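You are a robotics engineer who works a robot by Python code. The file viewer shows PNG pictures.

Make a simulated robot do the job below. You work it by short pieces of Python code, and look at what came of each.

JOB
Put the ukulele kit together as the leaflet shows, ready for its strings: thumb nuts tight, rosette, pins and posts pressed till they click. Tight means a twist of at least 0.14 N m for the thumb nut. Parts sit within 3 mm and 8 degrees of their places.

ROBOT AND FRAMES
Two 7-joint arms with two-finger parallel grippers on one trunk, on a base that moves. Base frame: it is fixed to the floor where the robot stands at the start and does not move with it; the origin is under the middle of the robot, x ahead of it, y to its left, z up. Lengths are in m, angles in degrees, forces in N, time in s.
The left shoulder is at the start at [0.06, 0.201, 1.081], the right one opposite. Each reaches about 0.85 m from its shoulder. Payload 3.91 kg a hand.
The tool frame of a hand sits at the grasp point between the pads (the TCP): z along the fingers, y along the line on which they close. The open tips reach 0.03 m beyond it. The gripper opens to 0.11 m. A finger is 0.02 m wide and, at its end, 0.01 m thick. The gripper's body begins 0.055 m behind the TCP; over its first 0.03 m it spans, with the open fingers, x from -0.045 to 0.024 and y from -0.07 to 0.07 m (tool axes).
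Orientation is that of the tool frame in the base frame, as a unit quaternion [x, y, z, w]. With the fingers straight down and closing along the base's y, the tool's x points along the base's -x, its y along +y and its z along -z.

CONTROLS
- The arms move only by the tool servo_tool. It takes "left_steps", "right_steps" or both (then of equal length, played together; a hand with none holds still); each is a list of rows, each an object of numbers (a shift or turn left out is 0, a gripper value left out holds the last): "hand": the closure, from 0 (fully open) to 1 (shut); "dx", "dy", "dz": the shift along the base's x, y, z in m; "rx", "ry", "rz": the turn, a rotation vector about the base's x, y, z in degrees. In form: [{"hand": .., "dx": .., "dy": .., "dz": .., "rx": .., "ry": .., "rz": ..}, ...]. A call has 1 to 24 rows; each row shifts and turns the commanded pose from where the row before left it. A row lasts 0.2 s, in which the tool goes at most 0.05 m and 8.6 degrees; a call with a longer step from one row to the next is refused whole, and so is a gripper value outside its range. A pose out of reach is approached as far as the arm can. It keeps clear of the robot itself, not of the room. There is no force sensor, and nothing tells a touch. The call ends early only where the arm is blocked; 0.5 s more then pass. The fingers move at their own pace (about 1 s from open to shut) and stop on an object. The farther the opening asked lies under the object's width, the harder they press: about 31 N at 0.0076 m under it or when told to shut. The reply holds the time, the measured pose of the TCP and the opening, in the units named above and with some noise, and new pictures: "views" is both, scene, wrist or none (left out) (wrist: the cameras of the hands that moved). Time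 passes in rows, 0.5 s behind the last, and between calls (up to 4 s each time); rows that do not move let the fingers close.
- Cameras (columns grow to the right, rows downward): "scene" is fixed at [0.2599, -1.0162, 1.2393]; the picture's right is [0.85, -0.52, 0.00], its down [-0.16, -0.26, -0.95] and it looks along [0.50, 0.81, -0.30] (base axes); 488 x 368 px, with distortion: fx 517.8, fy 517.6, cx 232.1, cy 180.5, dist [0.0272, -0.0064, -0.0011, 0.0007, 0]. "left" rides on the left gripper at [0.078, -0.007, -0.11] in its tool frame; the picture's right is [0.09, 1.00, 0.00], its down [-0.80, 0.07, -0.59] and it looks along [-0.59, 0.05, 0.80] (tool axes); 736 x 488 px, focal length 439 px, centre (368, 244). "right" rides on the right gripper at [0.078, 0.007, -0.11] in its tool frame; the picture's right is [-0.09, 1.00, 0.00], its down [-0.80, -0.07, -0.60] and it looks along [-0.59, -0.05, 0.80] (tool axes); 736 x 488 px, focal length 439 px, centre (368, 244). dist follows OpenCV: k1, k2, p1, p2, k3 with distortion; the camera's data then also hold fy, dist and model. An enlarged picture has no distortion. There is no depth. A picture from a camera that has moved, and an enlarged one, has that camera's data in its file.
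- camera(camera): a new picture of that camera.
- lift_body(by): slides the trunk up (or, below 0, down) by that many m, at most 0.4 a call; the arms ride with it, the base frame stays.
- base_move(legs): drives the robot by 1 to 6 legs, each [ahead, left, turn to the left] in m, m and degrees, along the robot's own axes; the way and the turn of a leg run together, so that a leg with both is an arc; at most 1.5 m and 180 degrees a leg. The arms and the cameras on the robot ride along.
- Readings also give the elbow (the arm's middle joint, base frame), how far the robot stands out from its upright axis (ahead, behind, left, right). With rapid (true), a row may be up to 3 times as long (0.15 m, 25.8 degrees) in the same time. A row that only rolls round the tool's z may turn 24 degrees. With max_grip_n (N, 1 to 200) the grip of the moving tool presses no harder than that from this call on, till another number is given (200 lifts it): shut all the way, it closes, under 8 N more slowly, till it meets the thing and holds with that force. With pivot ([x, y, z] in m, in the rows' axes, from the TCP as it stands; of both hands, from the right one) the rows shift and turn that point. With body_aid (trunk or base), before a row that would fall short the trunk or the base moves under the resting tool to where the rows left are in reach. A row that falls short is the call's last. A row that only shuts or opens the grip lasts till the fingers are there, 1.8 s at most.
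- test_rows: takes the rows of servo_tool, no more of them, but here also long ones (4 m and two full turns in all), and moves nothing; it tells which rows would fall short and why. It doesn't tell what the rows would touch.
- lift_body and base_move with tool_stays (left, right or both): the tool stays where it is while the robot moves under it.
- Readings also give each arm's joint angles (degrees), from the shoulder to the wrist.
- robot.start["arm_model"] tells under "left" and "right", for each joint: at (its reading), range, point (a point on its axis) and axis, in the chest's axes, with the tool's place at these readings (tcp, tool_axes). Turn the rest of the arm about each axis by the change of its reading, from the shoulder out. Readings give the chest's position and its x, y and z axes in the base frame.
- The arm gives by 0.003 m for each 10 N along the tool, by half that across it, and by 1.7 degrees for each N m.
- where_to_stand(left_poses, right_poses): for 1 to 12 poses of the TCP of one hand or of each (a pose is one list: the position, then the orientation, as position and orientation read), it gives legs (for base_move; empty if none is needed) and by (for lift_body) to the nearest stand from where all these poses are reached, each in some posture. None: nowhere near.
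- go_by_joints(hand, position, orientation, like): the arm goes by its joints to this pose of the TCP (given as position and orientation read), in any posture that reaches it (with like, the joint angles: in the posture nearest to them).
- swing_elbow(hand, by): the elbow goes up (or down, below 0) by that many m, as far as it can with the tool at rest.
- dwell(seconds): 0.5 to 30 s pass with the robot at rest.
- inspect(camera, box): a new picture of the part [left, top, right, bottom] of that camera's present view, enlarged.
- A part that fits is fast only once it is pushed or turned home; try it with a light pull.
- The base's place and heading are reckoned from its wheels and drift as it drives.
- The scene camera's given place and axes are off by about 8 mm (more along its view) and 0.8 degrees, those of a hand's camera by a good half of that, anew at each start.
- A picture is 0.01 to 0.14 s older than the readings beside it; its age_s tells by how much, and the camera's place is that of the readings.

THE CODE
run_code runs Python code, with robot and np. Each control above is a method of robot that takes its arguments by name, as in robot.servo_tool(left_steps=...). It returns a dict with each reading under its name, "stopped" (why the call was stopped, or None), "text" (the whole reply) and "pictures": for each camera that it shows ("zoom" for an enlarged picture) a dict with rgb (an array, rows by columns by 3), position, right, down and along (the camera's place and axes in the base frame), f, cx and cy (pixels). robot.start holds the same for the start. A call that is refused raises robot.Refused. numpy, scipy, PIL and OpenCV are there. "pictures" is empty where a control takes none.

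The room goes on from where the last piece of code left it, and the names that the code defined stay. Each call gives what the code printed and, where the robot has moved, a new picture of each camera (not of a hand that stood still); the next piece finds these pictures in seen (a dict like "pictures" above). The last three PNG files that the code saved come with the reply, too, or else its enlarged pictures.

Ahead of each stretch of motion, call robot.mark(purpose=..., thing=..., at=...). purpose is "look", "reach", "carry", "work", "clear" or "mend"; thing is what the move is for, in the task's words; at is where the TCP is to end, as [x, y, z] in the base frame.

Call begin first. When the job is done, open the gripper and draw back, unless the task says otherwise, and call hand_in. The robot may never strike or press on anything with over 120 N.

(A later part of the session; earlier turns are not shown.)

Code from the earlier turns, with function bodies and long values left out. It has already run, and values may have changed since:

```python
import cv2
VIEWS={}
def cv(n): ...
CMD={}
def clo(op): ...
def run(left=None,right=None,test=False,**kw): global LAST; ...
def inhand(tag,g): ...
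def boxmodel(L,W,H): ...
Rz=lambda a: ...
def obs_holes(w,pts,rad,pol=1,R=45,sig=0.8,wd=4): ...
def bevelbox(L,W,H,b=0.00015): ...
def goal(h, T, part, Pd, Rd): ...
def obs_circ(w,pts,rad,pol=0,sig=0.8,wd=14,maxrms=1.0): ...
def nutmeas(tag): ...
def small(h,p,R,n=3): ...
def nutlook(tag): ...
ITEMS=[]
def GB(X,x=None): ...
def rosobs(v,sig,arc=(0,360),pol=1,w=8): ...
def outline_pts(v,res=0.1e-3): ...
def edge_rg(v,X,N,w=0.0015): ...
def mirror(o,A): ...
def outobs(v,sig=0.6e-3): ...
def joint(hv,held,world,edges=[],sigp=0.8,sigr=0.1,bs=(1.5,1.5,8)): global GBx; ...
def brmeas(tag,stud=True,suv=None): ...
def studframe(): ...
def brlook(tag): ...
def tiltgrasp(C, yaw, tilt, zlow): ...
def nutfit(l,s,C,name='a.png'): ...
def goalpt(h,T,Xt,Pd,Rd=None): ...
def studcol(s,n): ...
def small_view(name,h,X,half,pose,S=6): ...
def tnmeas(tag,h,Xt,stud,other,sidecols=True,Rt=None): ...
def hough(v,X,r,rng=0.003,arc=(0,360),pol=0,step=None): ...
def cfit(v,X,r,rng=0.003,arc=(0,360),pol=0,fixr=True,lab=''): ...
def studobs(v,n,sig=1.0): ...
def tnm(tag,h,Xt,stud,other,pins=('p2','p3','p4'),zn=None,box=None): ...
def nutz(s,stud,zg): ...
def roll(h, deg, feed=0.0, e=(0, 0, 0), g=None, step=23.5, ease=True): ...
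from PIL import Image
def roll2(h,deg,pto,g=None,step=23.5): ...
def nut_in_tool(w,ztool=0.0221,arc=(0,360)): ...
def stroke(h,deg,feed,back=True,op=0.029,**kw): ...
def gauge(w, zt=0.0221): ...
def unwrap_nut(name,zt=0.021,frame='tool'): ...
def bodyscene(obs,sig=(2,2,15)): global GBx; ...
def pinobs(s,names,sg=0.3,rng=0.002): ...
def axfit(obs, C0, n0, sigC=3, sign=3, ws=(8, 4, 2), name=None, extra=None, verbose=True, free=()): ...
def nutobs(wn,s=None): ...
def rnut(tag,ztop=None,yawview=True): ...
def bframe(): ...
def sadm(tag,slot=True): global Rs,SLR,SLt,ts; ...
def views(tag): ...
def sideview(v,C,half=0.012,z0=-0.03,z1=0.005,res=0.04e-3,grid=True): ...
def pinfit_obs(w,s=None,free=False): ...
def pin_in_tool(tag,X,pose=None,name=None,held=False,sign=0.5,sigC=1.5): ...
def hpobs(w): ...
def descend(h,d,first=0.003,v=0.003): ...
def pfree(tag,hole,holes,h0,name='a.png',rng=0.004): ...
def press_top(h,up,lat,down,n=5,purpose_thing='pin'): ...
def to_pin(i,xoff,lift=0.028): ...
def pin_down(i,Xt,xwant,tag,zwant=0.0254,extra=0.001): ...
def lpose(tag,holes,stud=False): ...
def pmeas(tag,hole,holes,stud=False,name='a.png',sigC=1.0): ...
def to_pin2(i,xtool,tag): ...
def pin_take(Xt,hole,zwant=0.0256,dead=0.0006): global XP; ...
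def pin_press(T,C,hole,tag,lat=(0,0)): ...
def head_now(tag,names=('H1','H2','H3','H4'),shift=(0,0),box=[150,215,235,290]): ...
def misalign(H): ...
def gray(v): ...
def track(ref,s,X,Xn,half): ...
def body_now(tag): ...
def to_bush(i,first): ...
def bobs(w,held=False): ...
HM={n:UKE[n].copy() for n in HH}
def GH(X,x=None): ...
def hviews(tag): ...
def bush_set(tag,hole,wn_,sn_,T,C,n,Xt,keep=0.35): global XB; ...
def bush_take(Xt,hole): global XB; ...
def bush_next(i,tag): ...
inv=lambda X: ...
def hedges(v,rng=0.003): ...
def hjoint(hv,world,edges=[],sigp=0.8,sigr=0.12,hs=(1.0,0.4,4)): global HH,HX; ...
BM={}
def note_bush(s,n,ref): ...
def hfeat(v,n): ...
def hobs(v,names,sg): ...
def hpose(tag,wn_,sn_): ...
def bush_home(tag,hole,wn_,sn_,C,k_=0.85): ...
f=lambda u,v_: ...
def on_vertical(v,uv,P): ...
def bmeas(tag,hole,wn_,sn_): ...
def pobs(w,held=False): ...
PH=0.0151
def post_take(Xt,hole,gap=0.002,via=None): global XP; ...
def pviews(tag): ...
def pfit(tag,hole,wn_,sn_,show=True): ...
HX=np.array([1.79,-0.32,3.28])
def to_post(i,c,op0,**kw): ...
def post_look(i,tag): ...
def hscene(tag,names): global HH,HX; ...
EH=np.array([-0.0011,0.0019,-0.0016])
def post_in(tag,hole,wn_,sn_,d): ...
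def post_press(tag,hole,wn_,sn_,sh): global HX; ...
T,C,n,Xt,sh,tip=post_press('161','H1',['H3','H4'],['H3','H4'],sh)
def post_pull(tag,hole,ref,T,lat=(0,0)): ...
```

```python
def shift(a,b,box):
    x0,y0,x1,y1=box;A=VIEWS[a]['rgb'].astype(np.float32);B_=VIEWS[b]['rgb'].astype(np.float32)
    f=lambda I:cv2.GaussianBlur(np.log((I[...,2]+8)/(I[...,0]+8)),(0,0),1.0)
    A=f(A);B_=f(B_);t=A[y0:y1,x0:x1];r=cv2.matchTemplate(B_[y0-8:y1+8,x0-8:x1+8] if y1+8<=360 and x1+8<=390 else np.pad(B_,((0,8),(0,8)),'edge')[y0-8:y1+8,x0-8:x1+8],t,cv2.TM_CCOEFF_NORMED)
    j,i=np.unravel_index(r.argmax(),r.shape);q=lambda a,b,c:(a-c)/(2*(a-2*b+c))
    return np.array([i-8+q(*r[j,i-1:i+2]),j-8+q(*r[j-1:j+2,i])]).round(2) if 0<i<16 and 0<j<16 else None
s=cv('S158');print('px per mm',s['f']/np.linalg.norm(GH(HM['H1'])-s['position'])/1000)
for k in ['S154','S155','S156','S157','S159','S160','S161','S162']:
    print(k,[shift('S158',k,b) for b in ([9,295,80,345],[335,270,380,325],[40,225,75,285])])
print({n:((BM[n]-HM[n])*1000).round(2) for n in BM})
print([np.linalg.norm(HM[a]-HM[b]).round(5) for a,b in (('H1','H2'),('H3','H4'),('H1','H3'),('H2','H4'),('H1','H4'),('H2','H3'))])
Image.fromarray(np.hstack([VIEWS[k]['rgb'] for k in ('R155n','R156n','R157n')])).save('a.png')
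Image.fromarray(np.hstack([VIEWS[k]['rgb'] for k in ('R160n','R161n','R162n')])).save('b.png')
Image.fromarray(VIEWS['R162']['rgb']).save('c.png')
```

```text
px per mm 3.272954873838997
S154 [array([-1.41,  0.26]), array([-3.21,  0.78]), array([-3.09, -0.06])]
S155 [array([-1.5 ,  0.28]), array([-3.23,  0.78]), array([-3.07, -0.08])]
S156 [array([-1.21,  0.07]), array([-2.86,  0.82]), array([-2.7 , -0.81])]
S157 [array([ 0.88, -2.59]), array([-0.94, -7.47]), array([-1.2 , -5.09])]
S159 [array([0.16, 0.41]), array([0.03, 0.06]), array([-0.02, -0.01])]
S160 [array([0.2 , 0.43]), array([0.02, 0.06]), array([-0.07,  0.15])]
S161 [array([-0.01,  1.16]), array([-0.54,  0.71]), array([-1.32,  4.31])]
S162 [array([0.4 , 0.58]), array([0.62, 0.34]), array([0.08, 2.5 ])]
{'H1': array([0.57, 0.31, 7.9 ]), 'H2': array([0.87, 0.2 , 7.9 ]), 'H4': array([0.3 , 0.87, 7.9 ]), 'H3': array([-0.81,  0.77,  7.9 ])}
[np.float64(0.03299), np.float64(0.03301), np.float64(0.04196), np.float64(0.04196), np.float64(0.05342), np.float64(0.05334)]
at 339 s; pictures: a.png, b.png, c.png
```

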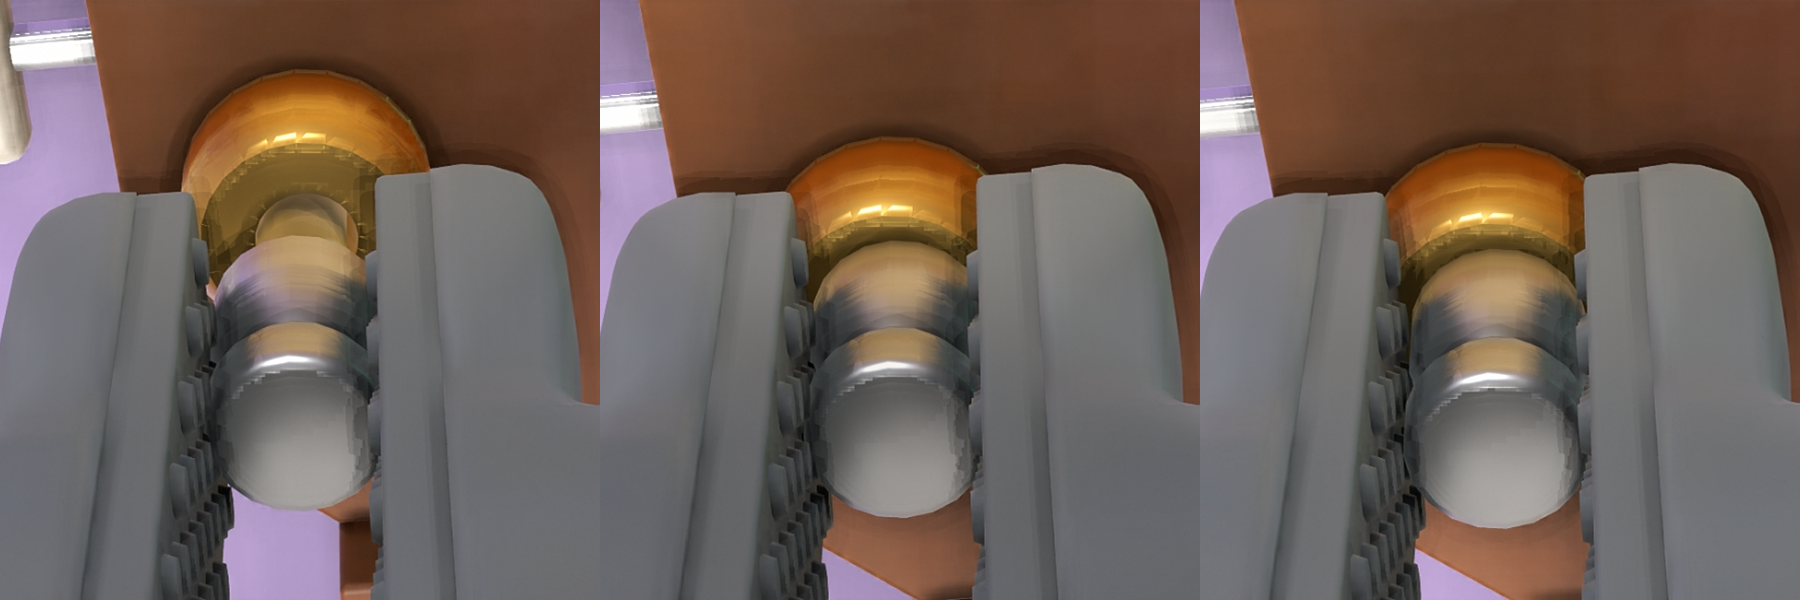

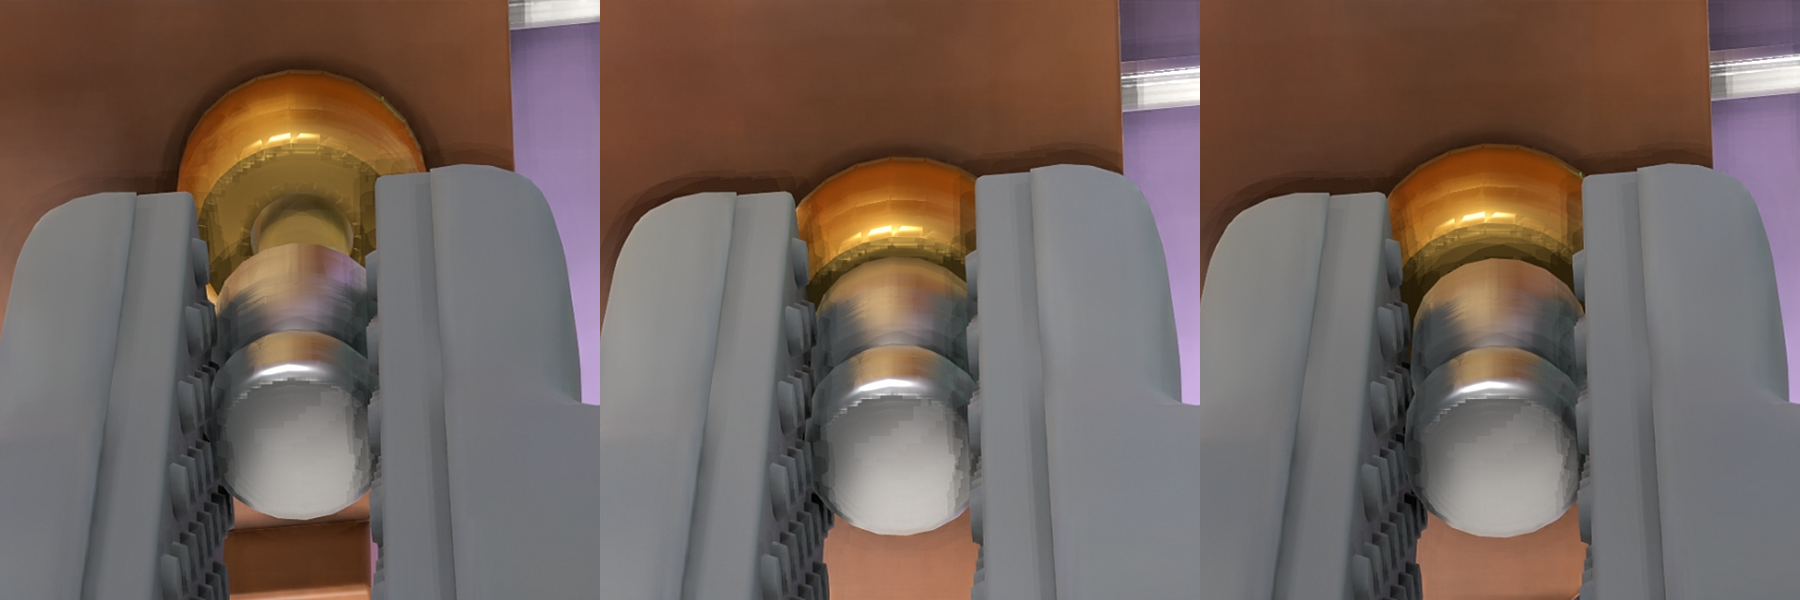

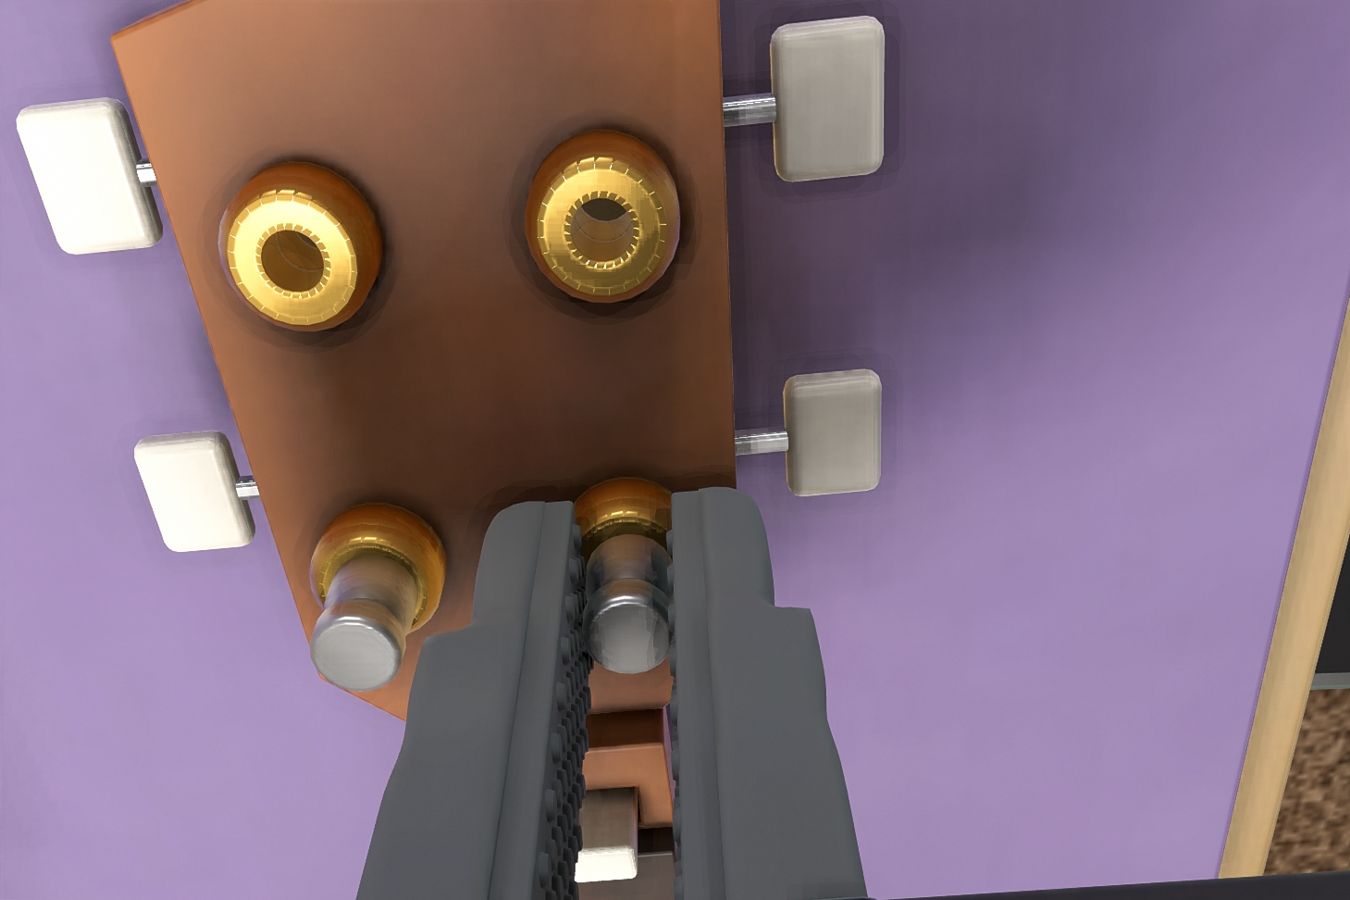

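```python
HX=np.array([2.5,-0.5,4.3])
T=hjoint('R162',hobs(cv('R162'),['H3','H4'],0.5)+hobs(cv('S162'),['H3','H4'],0.25),hedges(cv('R162')),hs=(0.8,0.3,1.5));ITEMS.clear()
w=cv('R162');s=cv('S162')
def sobs(s): return [dict(v=s,r=0.0055,h=(-0.0035,-0.001),side=sd,n=5,sc=0.4) for sd in (1,-1)]+[dict(v=s,r=0.0055,h=(-0.013,-0.010),side=sd,n=5,sc=0.4) for sd in (1,-1)]+[dict(v=s,r=0.0051,h=-0.0003,arc=(40,140),n=10,sc=0.4)]
C1,n1=axfit([dict(v=w,r=0.0051,h=-0.0003,arc=(20,160),n=24,sc=0.6),dict(v=w,r=0.0054,h=-0.0151,arc=(215,325),n=20,sc=0.6)]+sobs(s),GH(HM['H2'])+[0,0,0.023],[0,0,1],sigC=1,sign=1,name='a.png')
print('post1 top - hole',((C1-GH(HM['H2']))*1000).round(2),'shoulder',((C1-n1*PH-GH(HM['H2']))*1000).round(2))
wn=cv('R162n');C0=T[0]+T[1]@np.array([-0.0013,0,0.0157])
C,n=axfit(pobs(wn,True)+[dict(v=s,r=0.0055,h=(-0.0145,-0.011),side=1,n=5,sc=0.35),dict(v=s,r=0.0054,h=-PH,arc=(280,345),n=8,wt=2,sc=0.4)],C0,[0,0,1],sigC=1,sign=1,ws=(5,3,2),name='b.png')
print('post2 top - hole',((C-GH(HM['H1']))*1000).round(2),'shoulder',((C-n*PH-GH(HM['H1']))*1000).round(2),'tool',(T[1].T@(C-T[0])*1000).round(2))
for nm in ('H1','H2','H3','H4'):
    Cb,nb=axfit([dict(v=s,r=0.00845,h=(-0.007,-0.003),side=sd,n=6,sc=0.5) for sd in (1,-1)]+[dict(v=s,r=0.00845,h=-0.0079,arc=(220,320),n=10,sc=0.4),dict(v=w,r=0.00845,h=-0.0079,arc=(225,315),n=20,sc=0.6)],GH(BM[nm]),[0,0,1],sigC=0.7,sign=0.2,verbose=False);print(nm,'bush-hole',((Cb-GH(HM[nm]))*1000).round(2))
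```

```text
tcp-cmd [-1.55  1.24 -1.8 ] corr [ 0.47  1.32  0.12  0.43  0.69 -0.16] head [ 2.5  -0.71  4.49] res [-1.0, 0.3, -2.5, 0.4, -0.0, 0.1, -0.0, -0.1] edges 18 0.14
C [ 0.6712 -0.222   0.8792] tilt deg [0.98 2.81] sd [0.09 0.15 0.18 0.53 0.53] free [] med [-0.6, -0.5, 0.2, 0.1, 0.5, 0.0, 0.1] mad [0.6, 0.5, 0.2, 0.1, 0.5, 0.0, 0.1]
post1 top - hole [ 0.05 -0.18 23.87] shoulder [-0.21 -0.92  8.79]
C [ 0.6386 -0.2238  0.8805] tilt deg [0.35 0.54] sd [0.06 0.12 0.15 0.34 0.27] free [] med [-0.0, -0.0, -0.5, 0.2] mad [0.3, 0.2, 0.5, 0.7]
post2 top - hole [ 0.38 -0.09 25.22] shoulder [ 0.29 -0.24 10.12] tool [-0.93  0.09 14.98]
H1 bush-hole [ 0.71 -0.07  8.06]
H2 bush-hole [0.34 0.1  8.42]
H3 bush-hole [-0.91  0.88  7.51]
H4 bush-hole [0.14 0.26 7.86]
at 339 s; pictures: a.png, b.png
```

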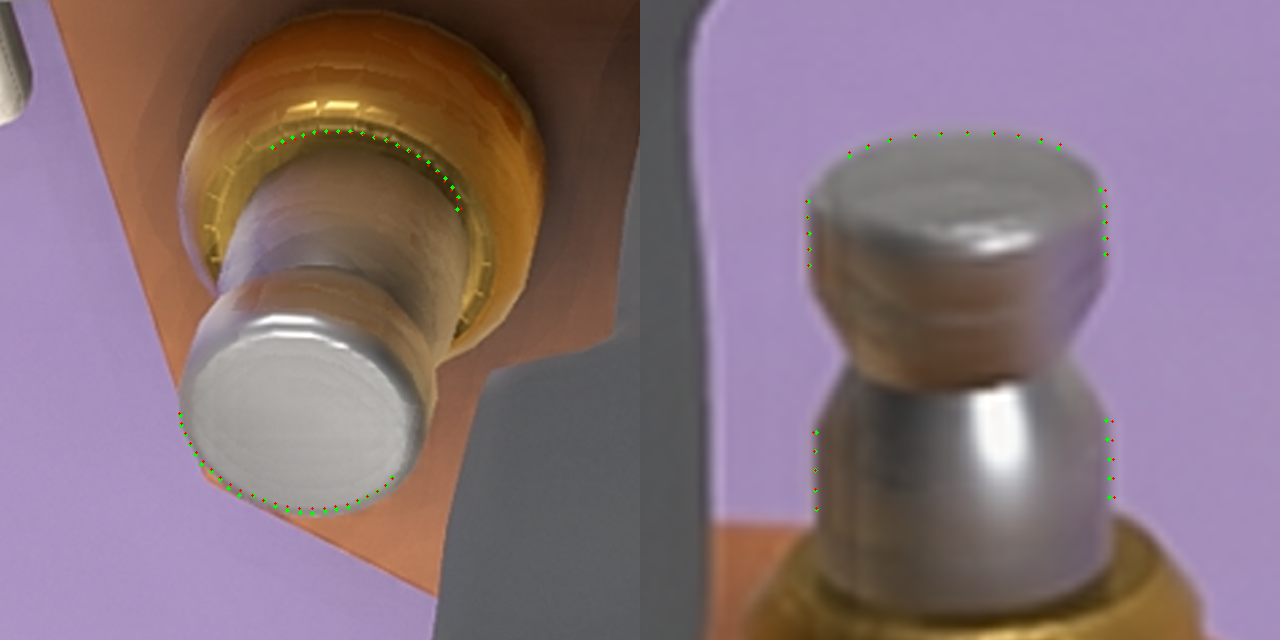

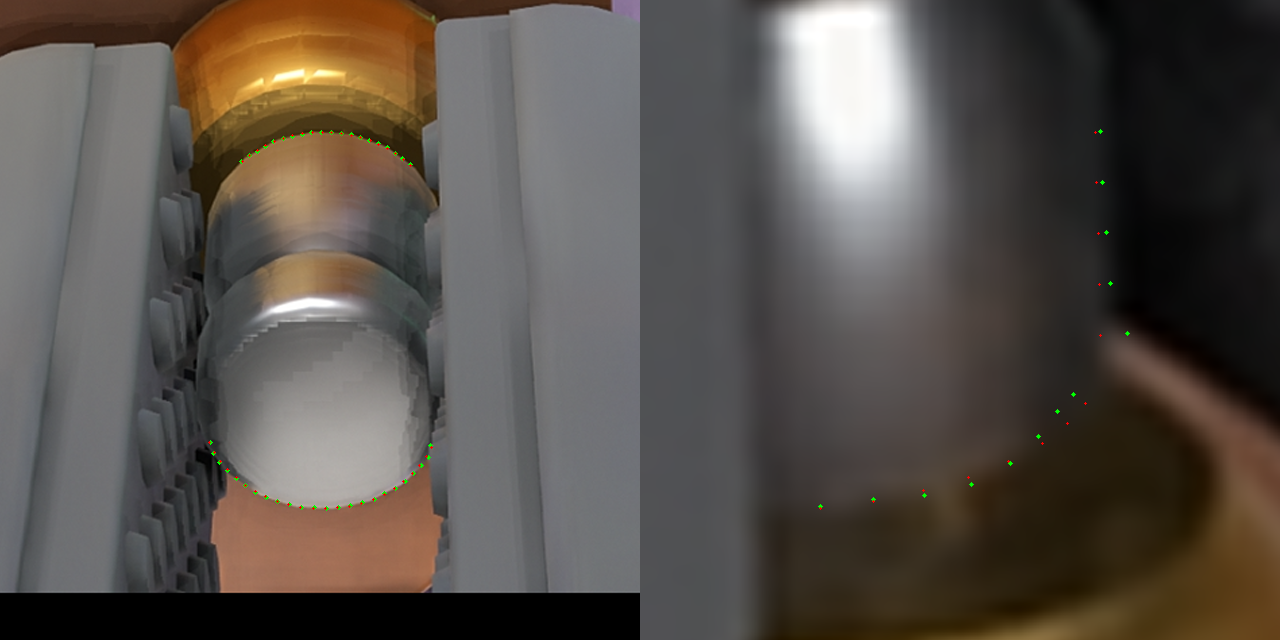

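```python
c,R_,g_=CMD['right'];c=c.copy();g=c+[0,0.0003,0.0018]
robot.mark(purpose='mend',thing='post',at=[float(x) for x in g+[0,0,0.0215]])
run(right=[(c,R_,clo(0.017)),(g,R_,clo(0.017))],max_grip_n=200)
pviews('163');Image.fromarray(np.hstack([sideview(cv(k),GH(BM['H1']),z0=-0.015,z1=0.025,res=0.05e-3) for k in ('S161','S162','S163')])).save('c.png');Image.fromarray(VIEWS['R163n']['rgb']).save('a.png')
```

```text
t 339.7 right [0.6392, -0.2253, 0.8988] read-cmd mm [-1.2  0.4 -0.3] deg [ 0.24  0.09 -0.26] open 0.0175 q [12.0, 32.9, 11.4, 114.9, -42.8, 40.2, -60.2]
at 340 s; pictures: scene, right, b.png, c.png, a.png
```

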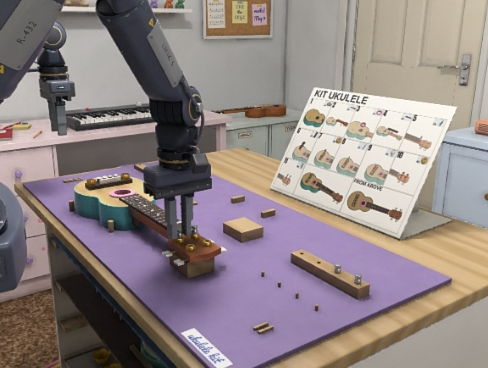

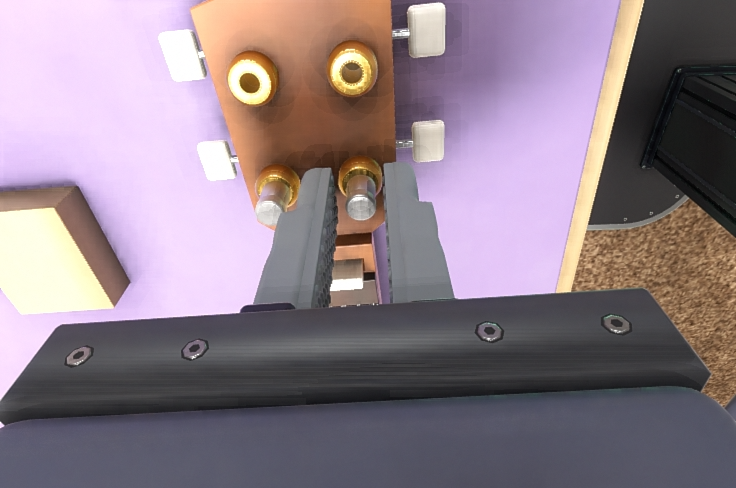

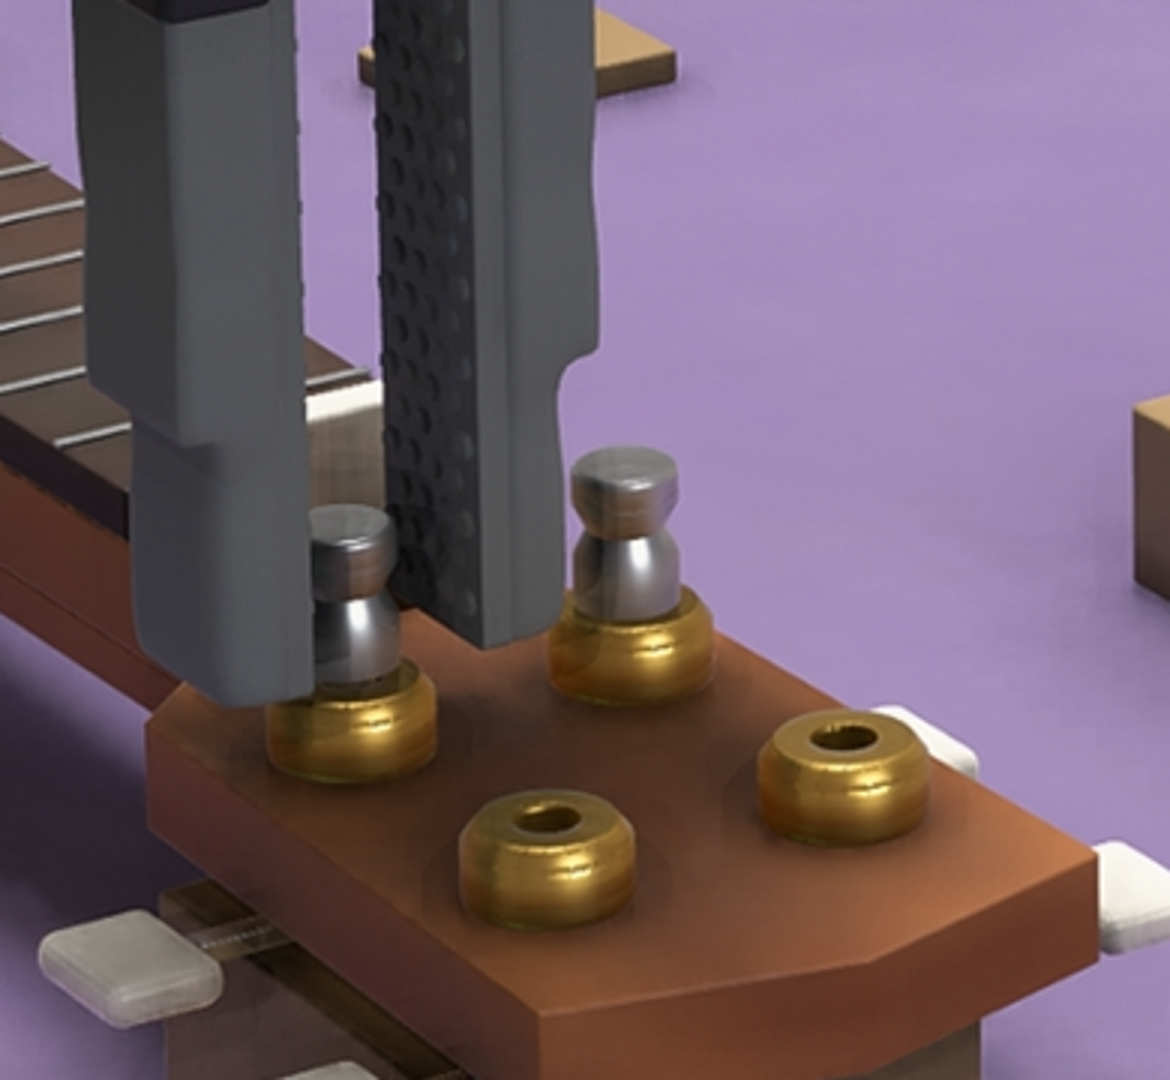

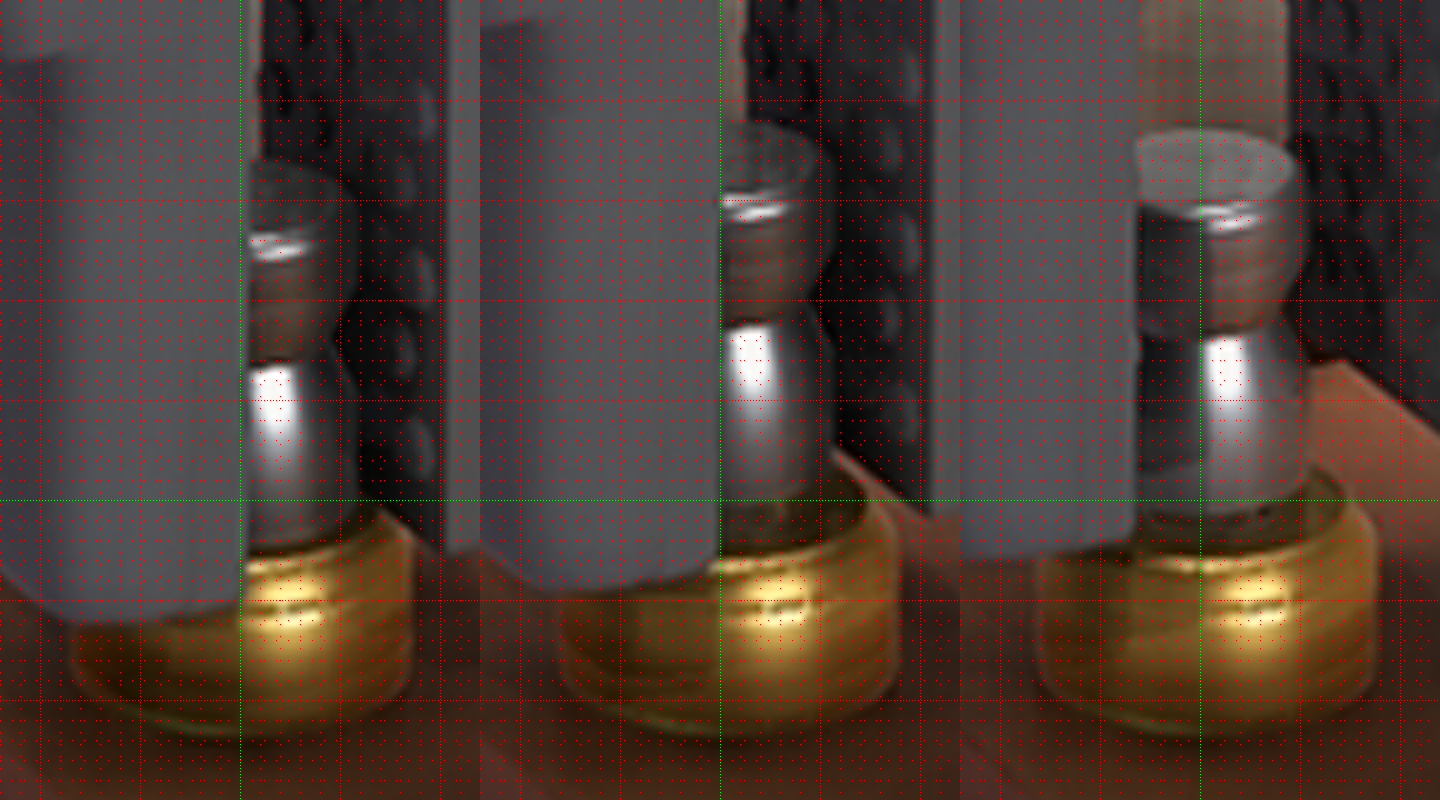

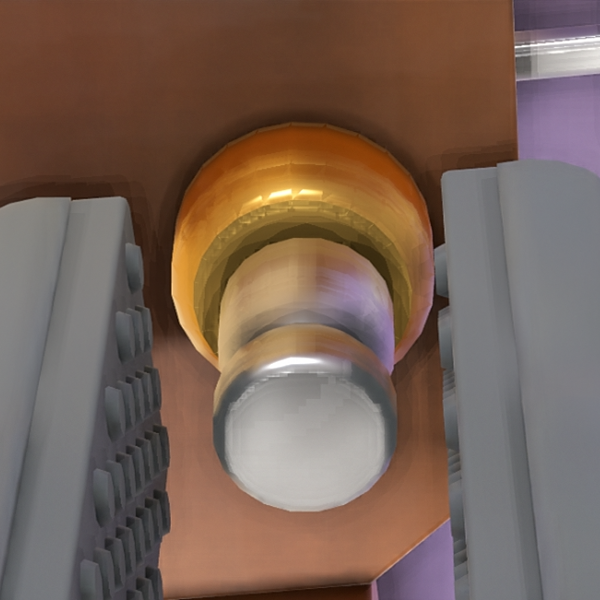

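```python
T=hjoint('R163',hobs(cv('R163'),['H3','H4'],0.5)+hobs(cv('S163'),['H3','H4'],0.25),hedges(cv('R163')),hs=(0.4,0.2,1.0));ITEMS.clear()
wn=cv('R163n');s=cv('S163')
C,n=axfit(pobs(wn)+[dict(v=s,r=0.0055,h=(-0.0145,-0.011),side=1,n=5,sc=0.35),dict(v=s,r=0.0054,h=-PH,arc=(260,345),n=8,wt=2,sc=0.4),dict(v=s,r=0.0051,h=-0.0003,arc=(40,120),n=10,sc=0.4,wt=2)],GH(HM['H1'])+[0,0,0.0247],[0,0,1],sigC=1,sign=1,ws=(8,4,2),name='a.png')
Xt=T[1].T@(C-T[0]);print('top - hole',((C-GH(HM['H1']))*1000).round(2),'tool',(Xt*1000).round(2))
assert abs(Xt[1])<0.0015 and 0.0155<Xt[2]<0.0185
PZ=0.0183
c,R_,g_=CMD['right'];g=c+R_.apply([0,Xt[1]*0.7,0])+[0,0,PZ-Xt[2]];print((g-c)*1000)
run(right=[(g,R_,g_),(g,R_,1.0)])
XP=np.array([Xt[0],0,PZ])
run(right=[(g+[0,0,z],R_,1.0) for z in (0.003,0.009,0.015,0.019)])
pviews('164');T,C,n,Xt,sh,tip=pfit('164','H1',['H3','H4'],['H3','H4'])
print('tip - hole',((tip+GH(BM['H1'])-GH(HM['H1']))*1000).round(2))
```

```text
tcp-cmd [-1.25  1.48 -1.59] corr [ 0.18  1.02 -0.66  0.52  1.02  0.24] head [ 2.55 -0.85  4.84] res [-1.3, 0.3, -2.5, 0.4, -2.2, -0.6, 1.6, 0.3] edges 17 0.22
C [ 0.6385 -0.2234  0.8801] tilt deg [-0.2   0.37] sd [0.03 0.06 0.07 0.2  0.23] free [] med [-0.3, 0.0, -0.8, -0.2, -1.0, -1.0, -0.5, -0.3, -0.0] mad [0.5, 0.3, 1.0, 0.3, 1.0, 1.0, 0.5, 0.3, 0.1]
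top - hole [ 0.24  0.38 24.76] tool [-0.76  0.55 17.45]
[-0.3829 -0.0191  0.8477]
t 340.6 right [0.6394, -0.2256, 0.8983] read-cmd mm [-0.6  0.1 -1.6] deg [ 0.16  0.17 -0.26] open 0.0093 q [12.1, 32.8, 11.5, 114.9, -42.6, 40.4, -60.4]
t 341.8 right [0.6383, -0.226, 0.9161] read-cmd mm [-1.7 -0.3 -2.8] deg [ 0.16  0.17 -0.26] open 0.0093 q [12.2, 30.2, 13.0, 114.6, -40.4, 43.1, -62.0]
tcp-cmd [-1.26  1.69 -2.81] corr [0.54 1.17 0.01 0.61 0.51 0.36] head [ 2.47 -0.76  4.92] res [-1.1, 0.3, -2.4, 0.4, -0.3, 0.4, 0.4, 0.0] edges 21 0.24
C [ 0.6385 -0.2232  0.8981] tilt deg [-0.08  0.06] sd [0.05 0.11 0.15 0.17 0.18] free [] med [-0.1, -0.0, -0.1, -0.4, -0.3, 0.3, 0.6, 0.2, 0.2] mad [0.2, 0.1, 0.2, 0.4, 0.4, 0.3, 0.6, 0.2, 0.2]
tool [-0.75  0.14 18.07] shoulder-bush [-0.23  0.15 19.76] tip [-0.2   0.14  1.76] fingertips over bushing 22.23
tip - hole [0.36 0.45 9.66]
at 342 s; pictures: scene, right, b.png, a.png, c.png
```

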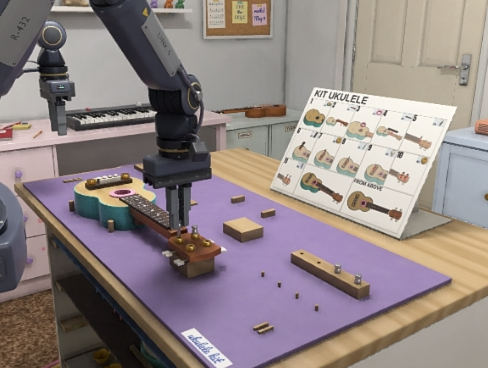

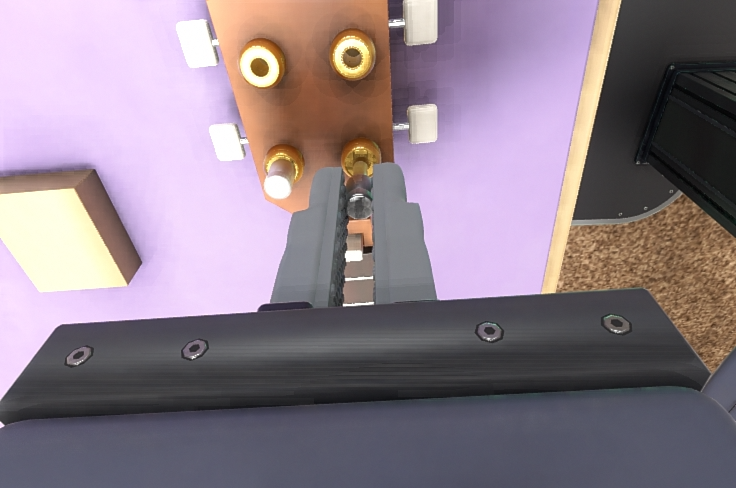

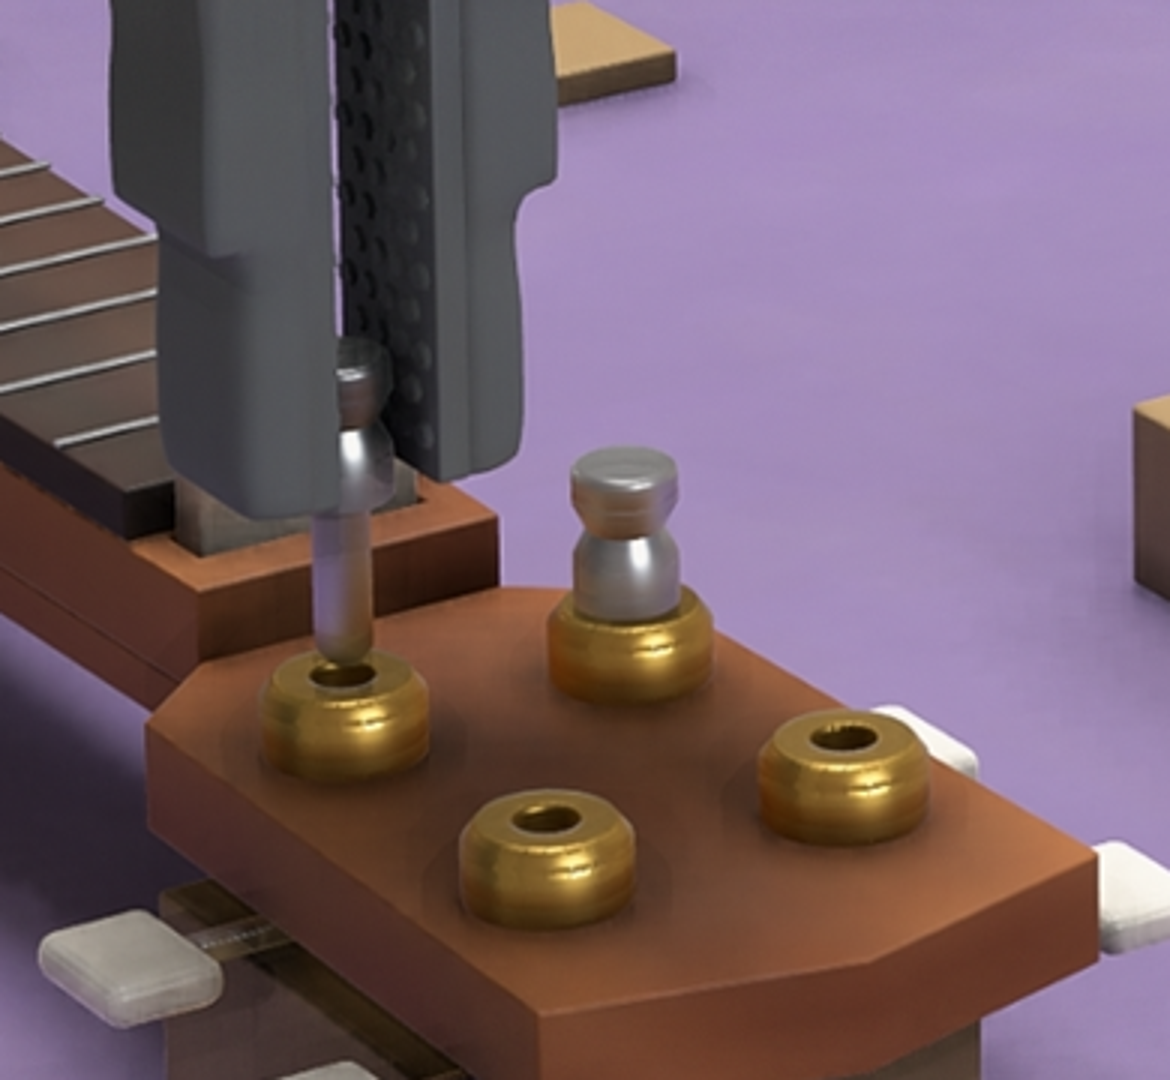

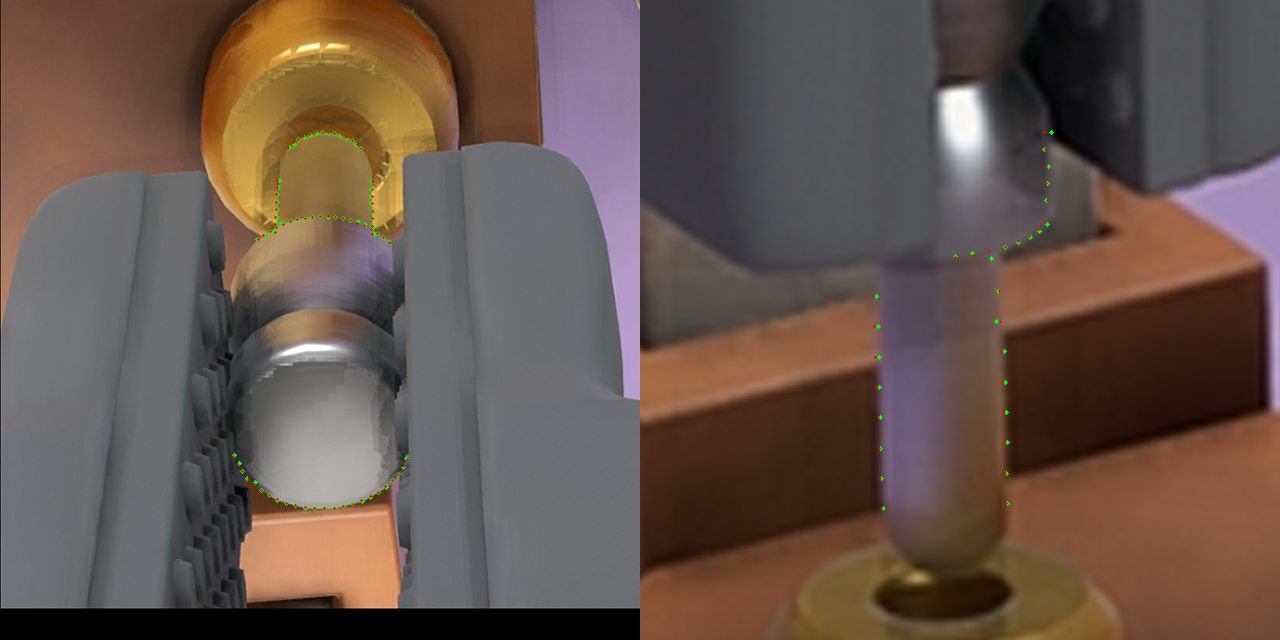

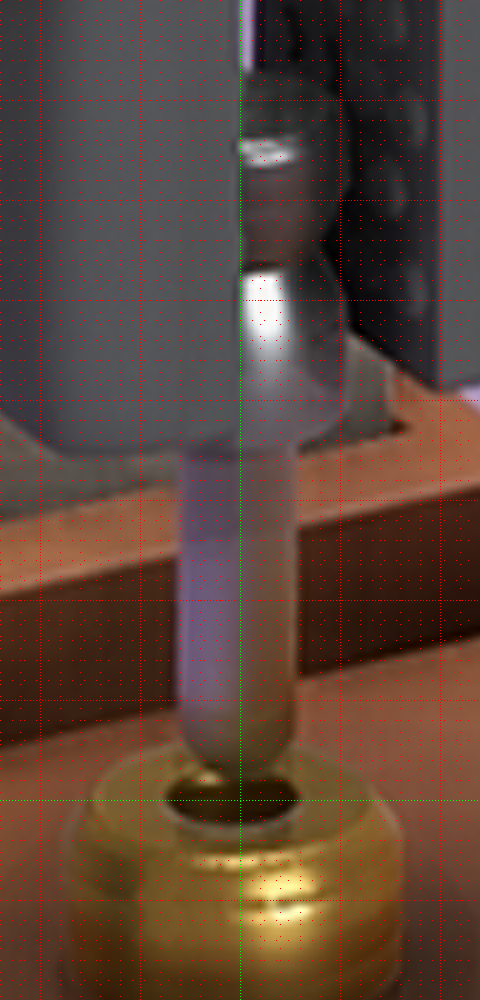

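```python
XP=Xt
def post_go(tag,hole,wn_,sn_,T,sh,lat,over=0.0075,purpose='work'):
    c,R_,g_=CMD['right'];c=c.copy();dz=sh[2]+(EH[2]-(T[0][2]-c[2]));lat=np.r_[lat,0];seat=c+lat-[0,0,dz]
    pl=[(c+lat-[0,0,z],R_,1.0) for z in np.r_[0.001,0.003,np.linspace(0.0065,dz-0.002,4)]]+[(seat-[0,0,over*f],R_,1.0) for f in (0.05,0.33,0.6,0.85,1)]
    robot.mark(purpose=purpose,thing='post',at=[float(x) for x in seat]);run(right=pl)
    return pstate(tag,hole,wn_,sn_)
def pstate(tag,hole,wn_,sn_):
    pviews(tag);T=hjoint('R'+tag,hobs(cv('R'+tag),wn_,0.5)+hobs(cv('S'+tag),sn_,0.25),hedges(cv('R'+tag)),hs=(0.8,0.3,1.5));ITEMS.clear()
    print('fingertips over bushing',round((T[0][2]-0.0307-GH(BM[hole])[2])*1000,2),'post top in tool if seated',(T[1].T@(GH(HM[hole])+[0,0,0.0233]-T[0])*1000).round(2))
    Image.fromarray(np.hstack([sideview(cv('S158'),GH(HM['H2'],[2.44,-0.52,4.04])+[0,0,0.0079],z0=-0.015,z1=0.025,res=0.05e-3),sideview(cv('S'+tag),GH(HM[hole])+[0,0,0.0079],z0=-0.015,z1=0.025,res=0.05e-3)])).save('c.png')
    Image.fromarray(VIEWS['R'+tag+'n']['rgb']).save('a.png');return T
T=post_go('165','H1',['H3','H4'],['H3','H4'],T,sh,(-0.0002,0.0),purpose='mend')
```

```text
t 344.5 right [0.6371, -0.2239, 0.8944] read-cmd mm [-2.7  1.8  3.9] deg [ 0.16  0.17 -0.26] open 0.0093 q [11.8, 33.3, 11.1, 115.1, -43.1, 39.8, -59.9]
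tcp-cmd [-2.8   2.24  4.39] corr [ 0.13  0.62 -0.06  0.    0.55  1.45] head [ 0.89 -0.12  3.62] res [-0.5, 0.0, -1.7, 0.5, 0.7, 1.5, -0.3, -0.1] edges 17 0.23
fingertips over bushing 0.96 post top in tool if seated [-0.41  0.31 16.26]
at 344 s; pictures: scene, right, left, b.png, c.png, a.png
```

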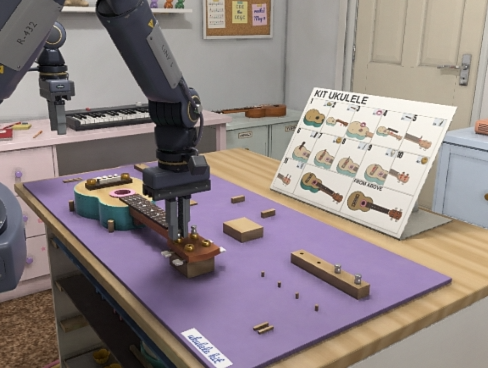

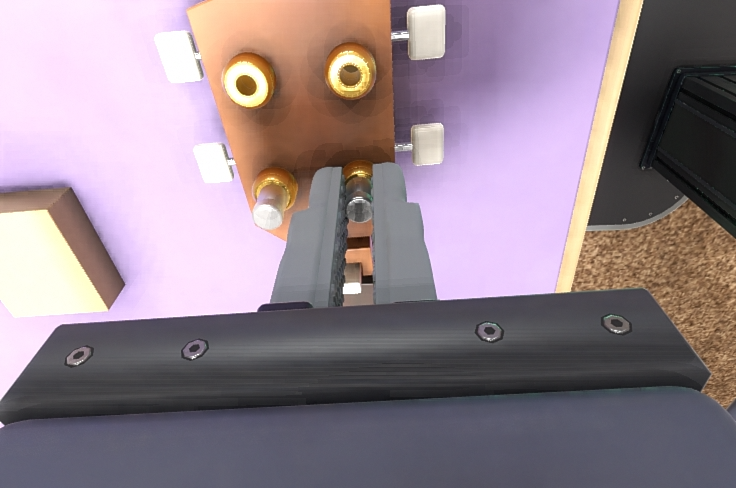

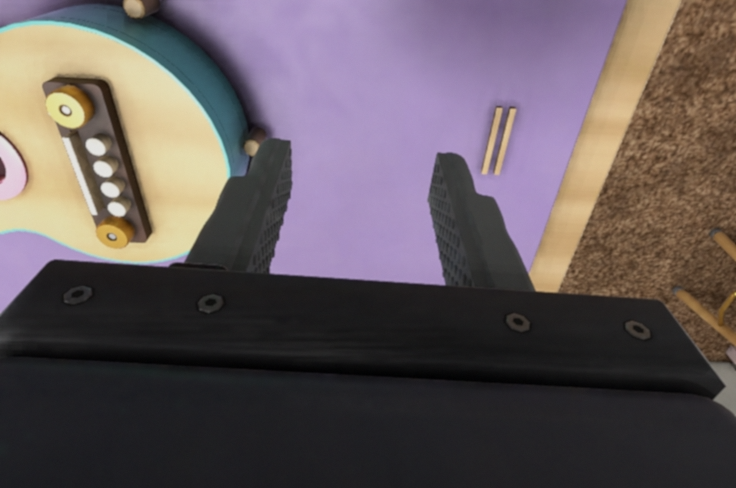

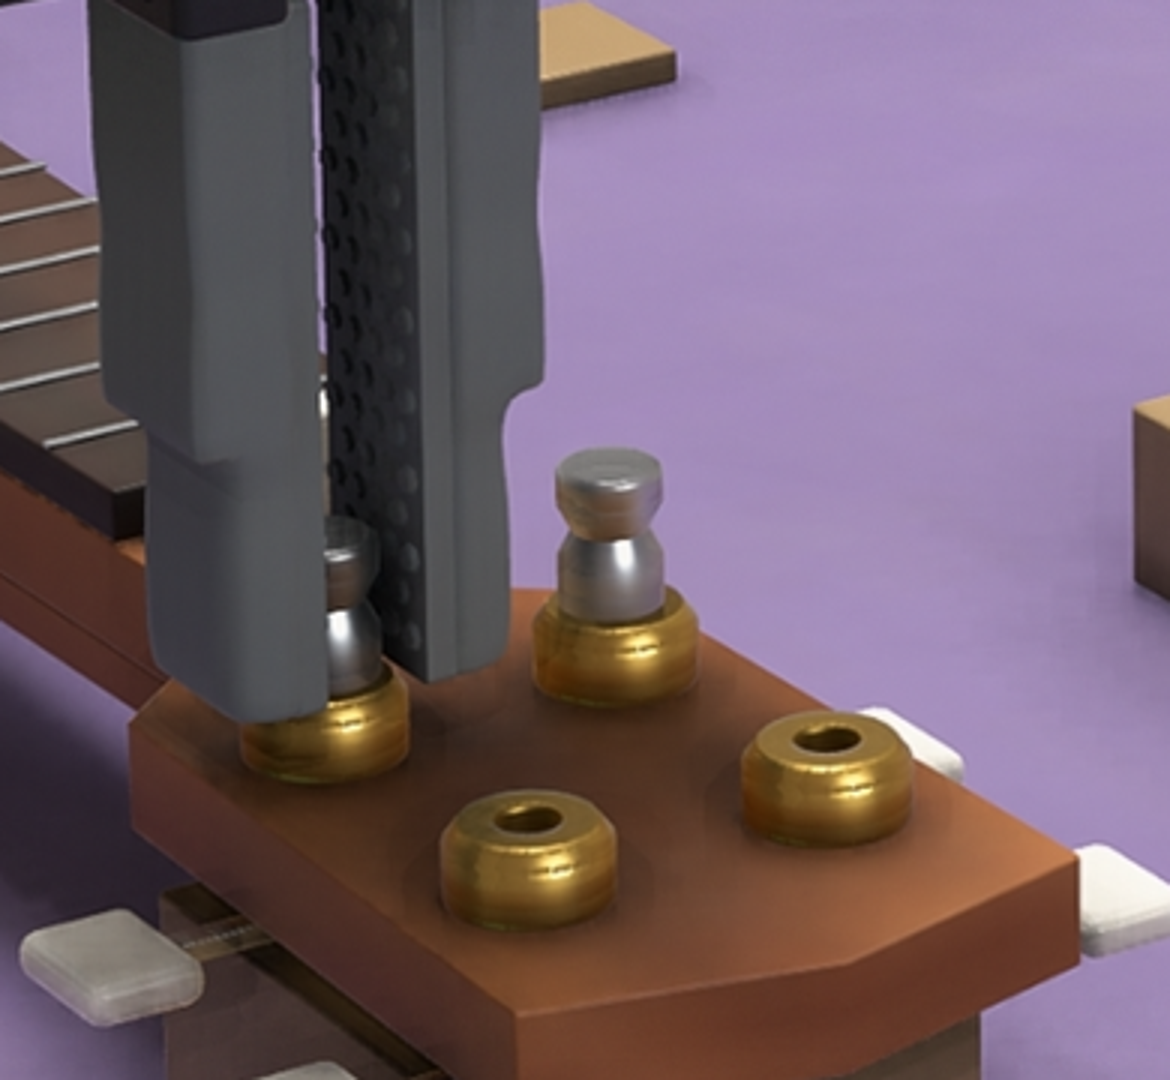

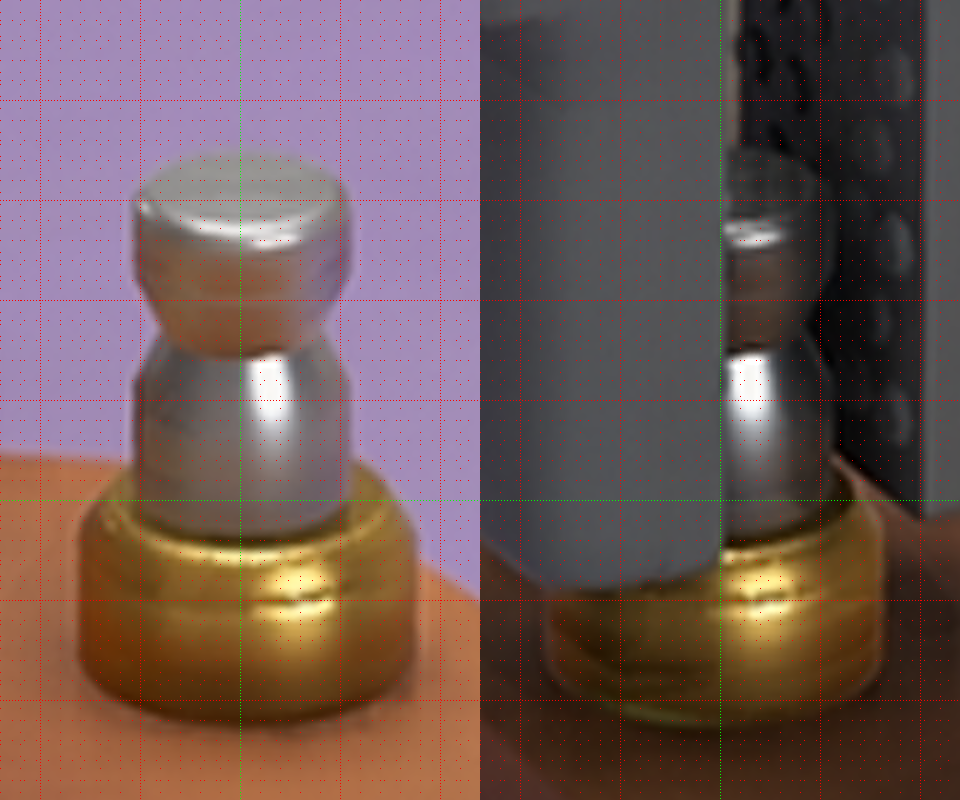

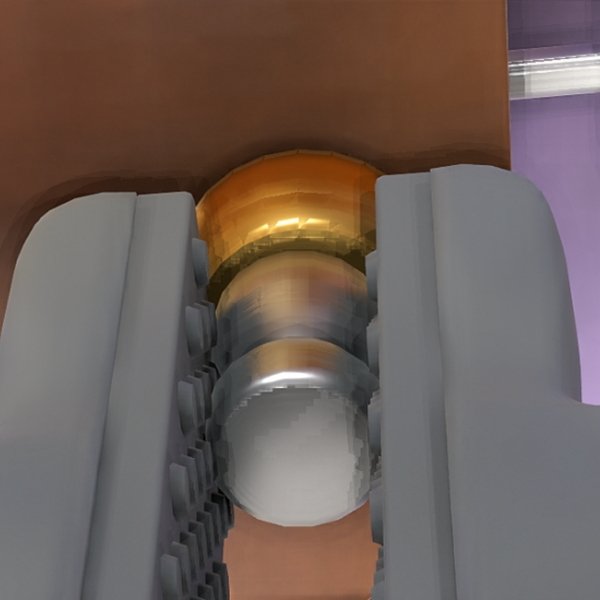

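```python
z0=post_pull('166','H1','165',T)
```

```text
t 345.1 right [0.6382, -0.2246, 0.8941] read-cmd mm [-1.6  1.1 -2.4] deg [ 0.24  0.09 -0.26] open 0.0093 q [11.8, 33.2, 11.0, 115.2, -43.1, 39.6, -59.8]
t 346.0 right [0.6381, -0.2247, 0.8965] read-cmd mm [-1.7  1.  -2. ] deg [ 0.16  0.17 -0.26] open 0.0105 q [11.8, 33.0, 11.2, 115.1, -42.9, 40.0, -60.0]
at 346 s; pictures: scene, left, b.png, c.png
```

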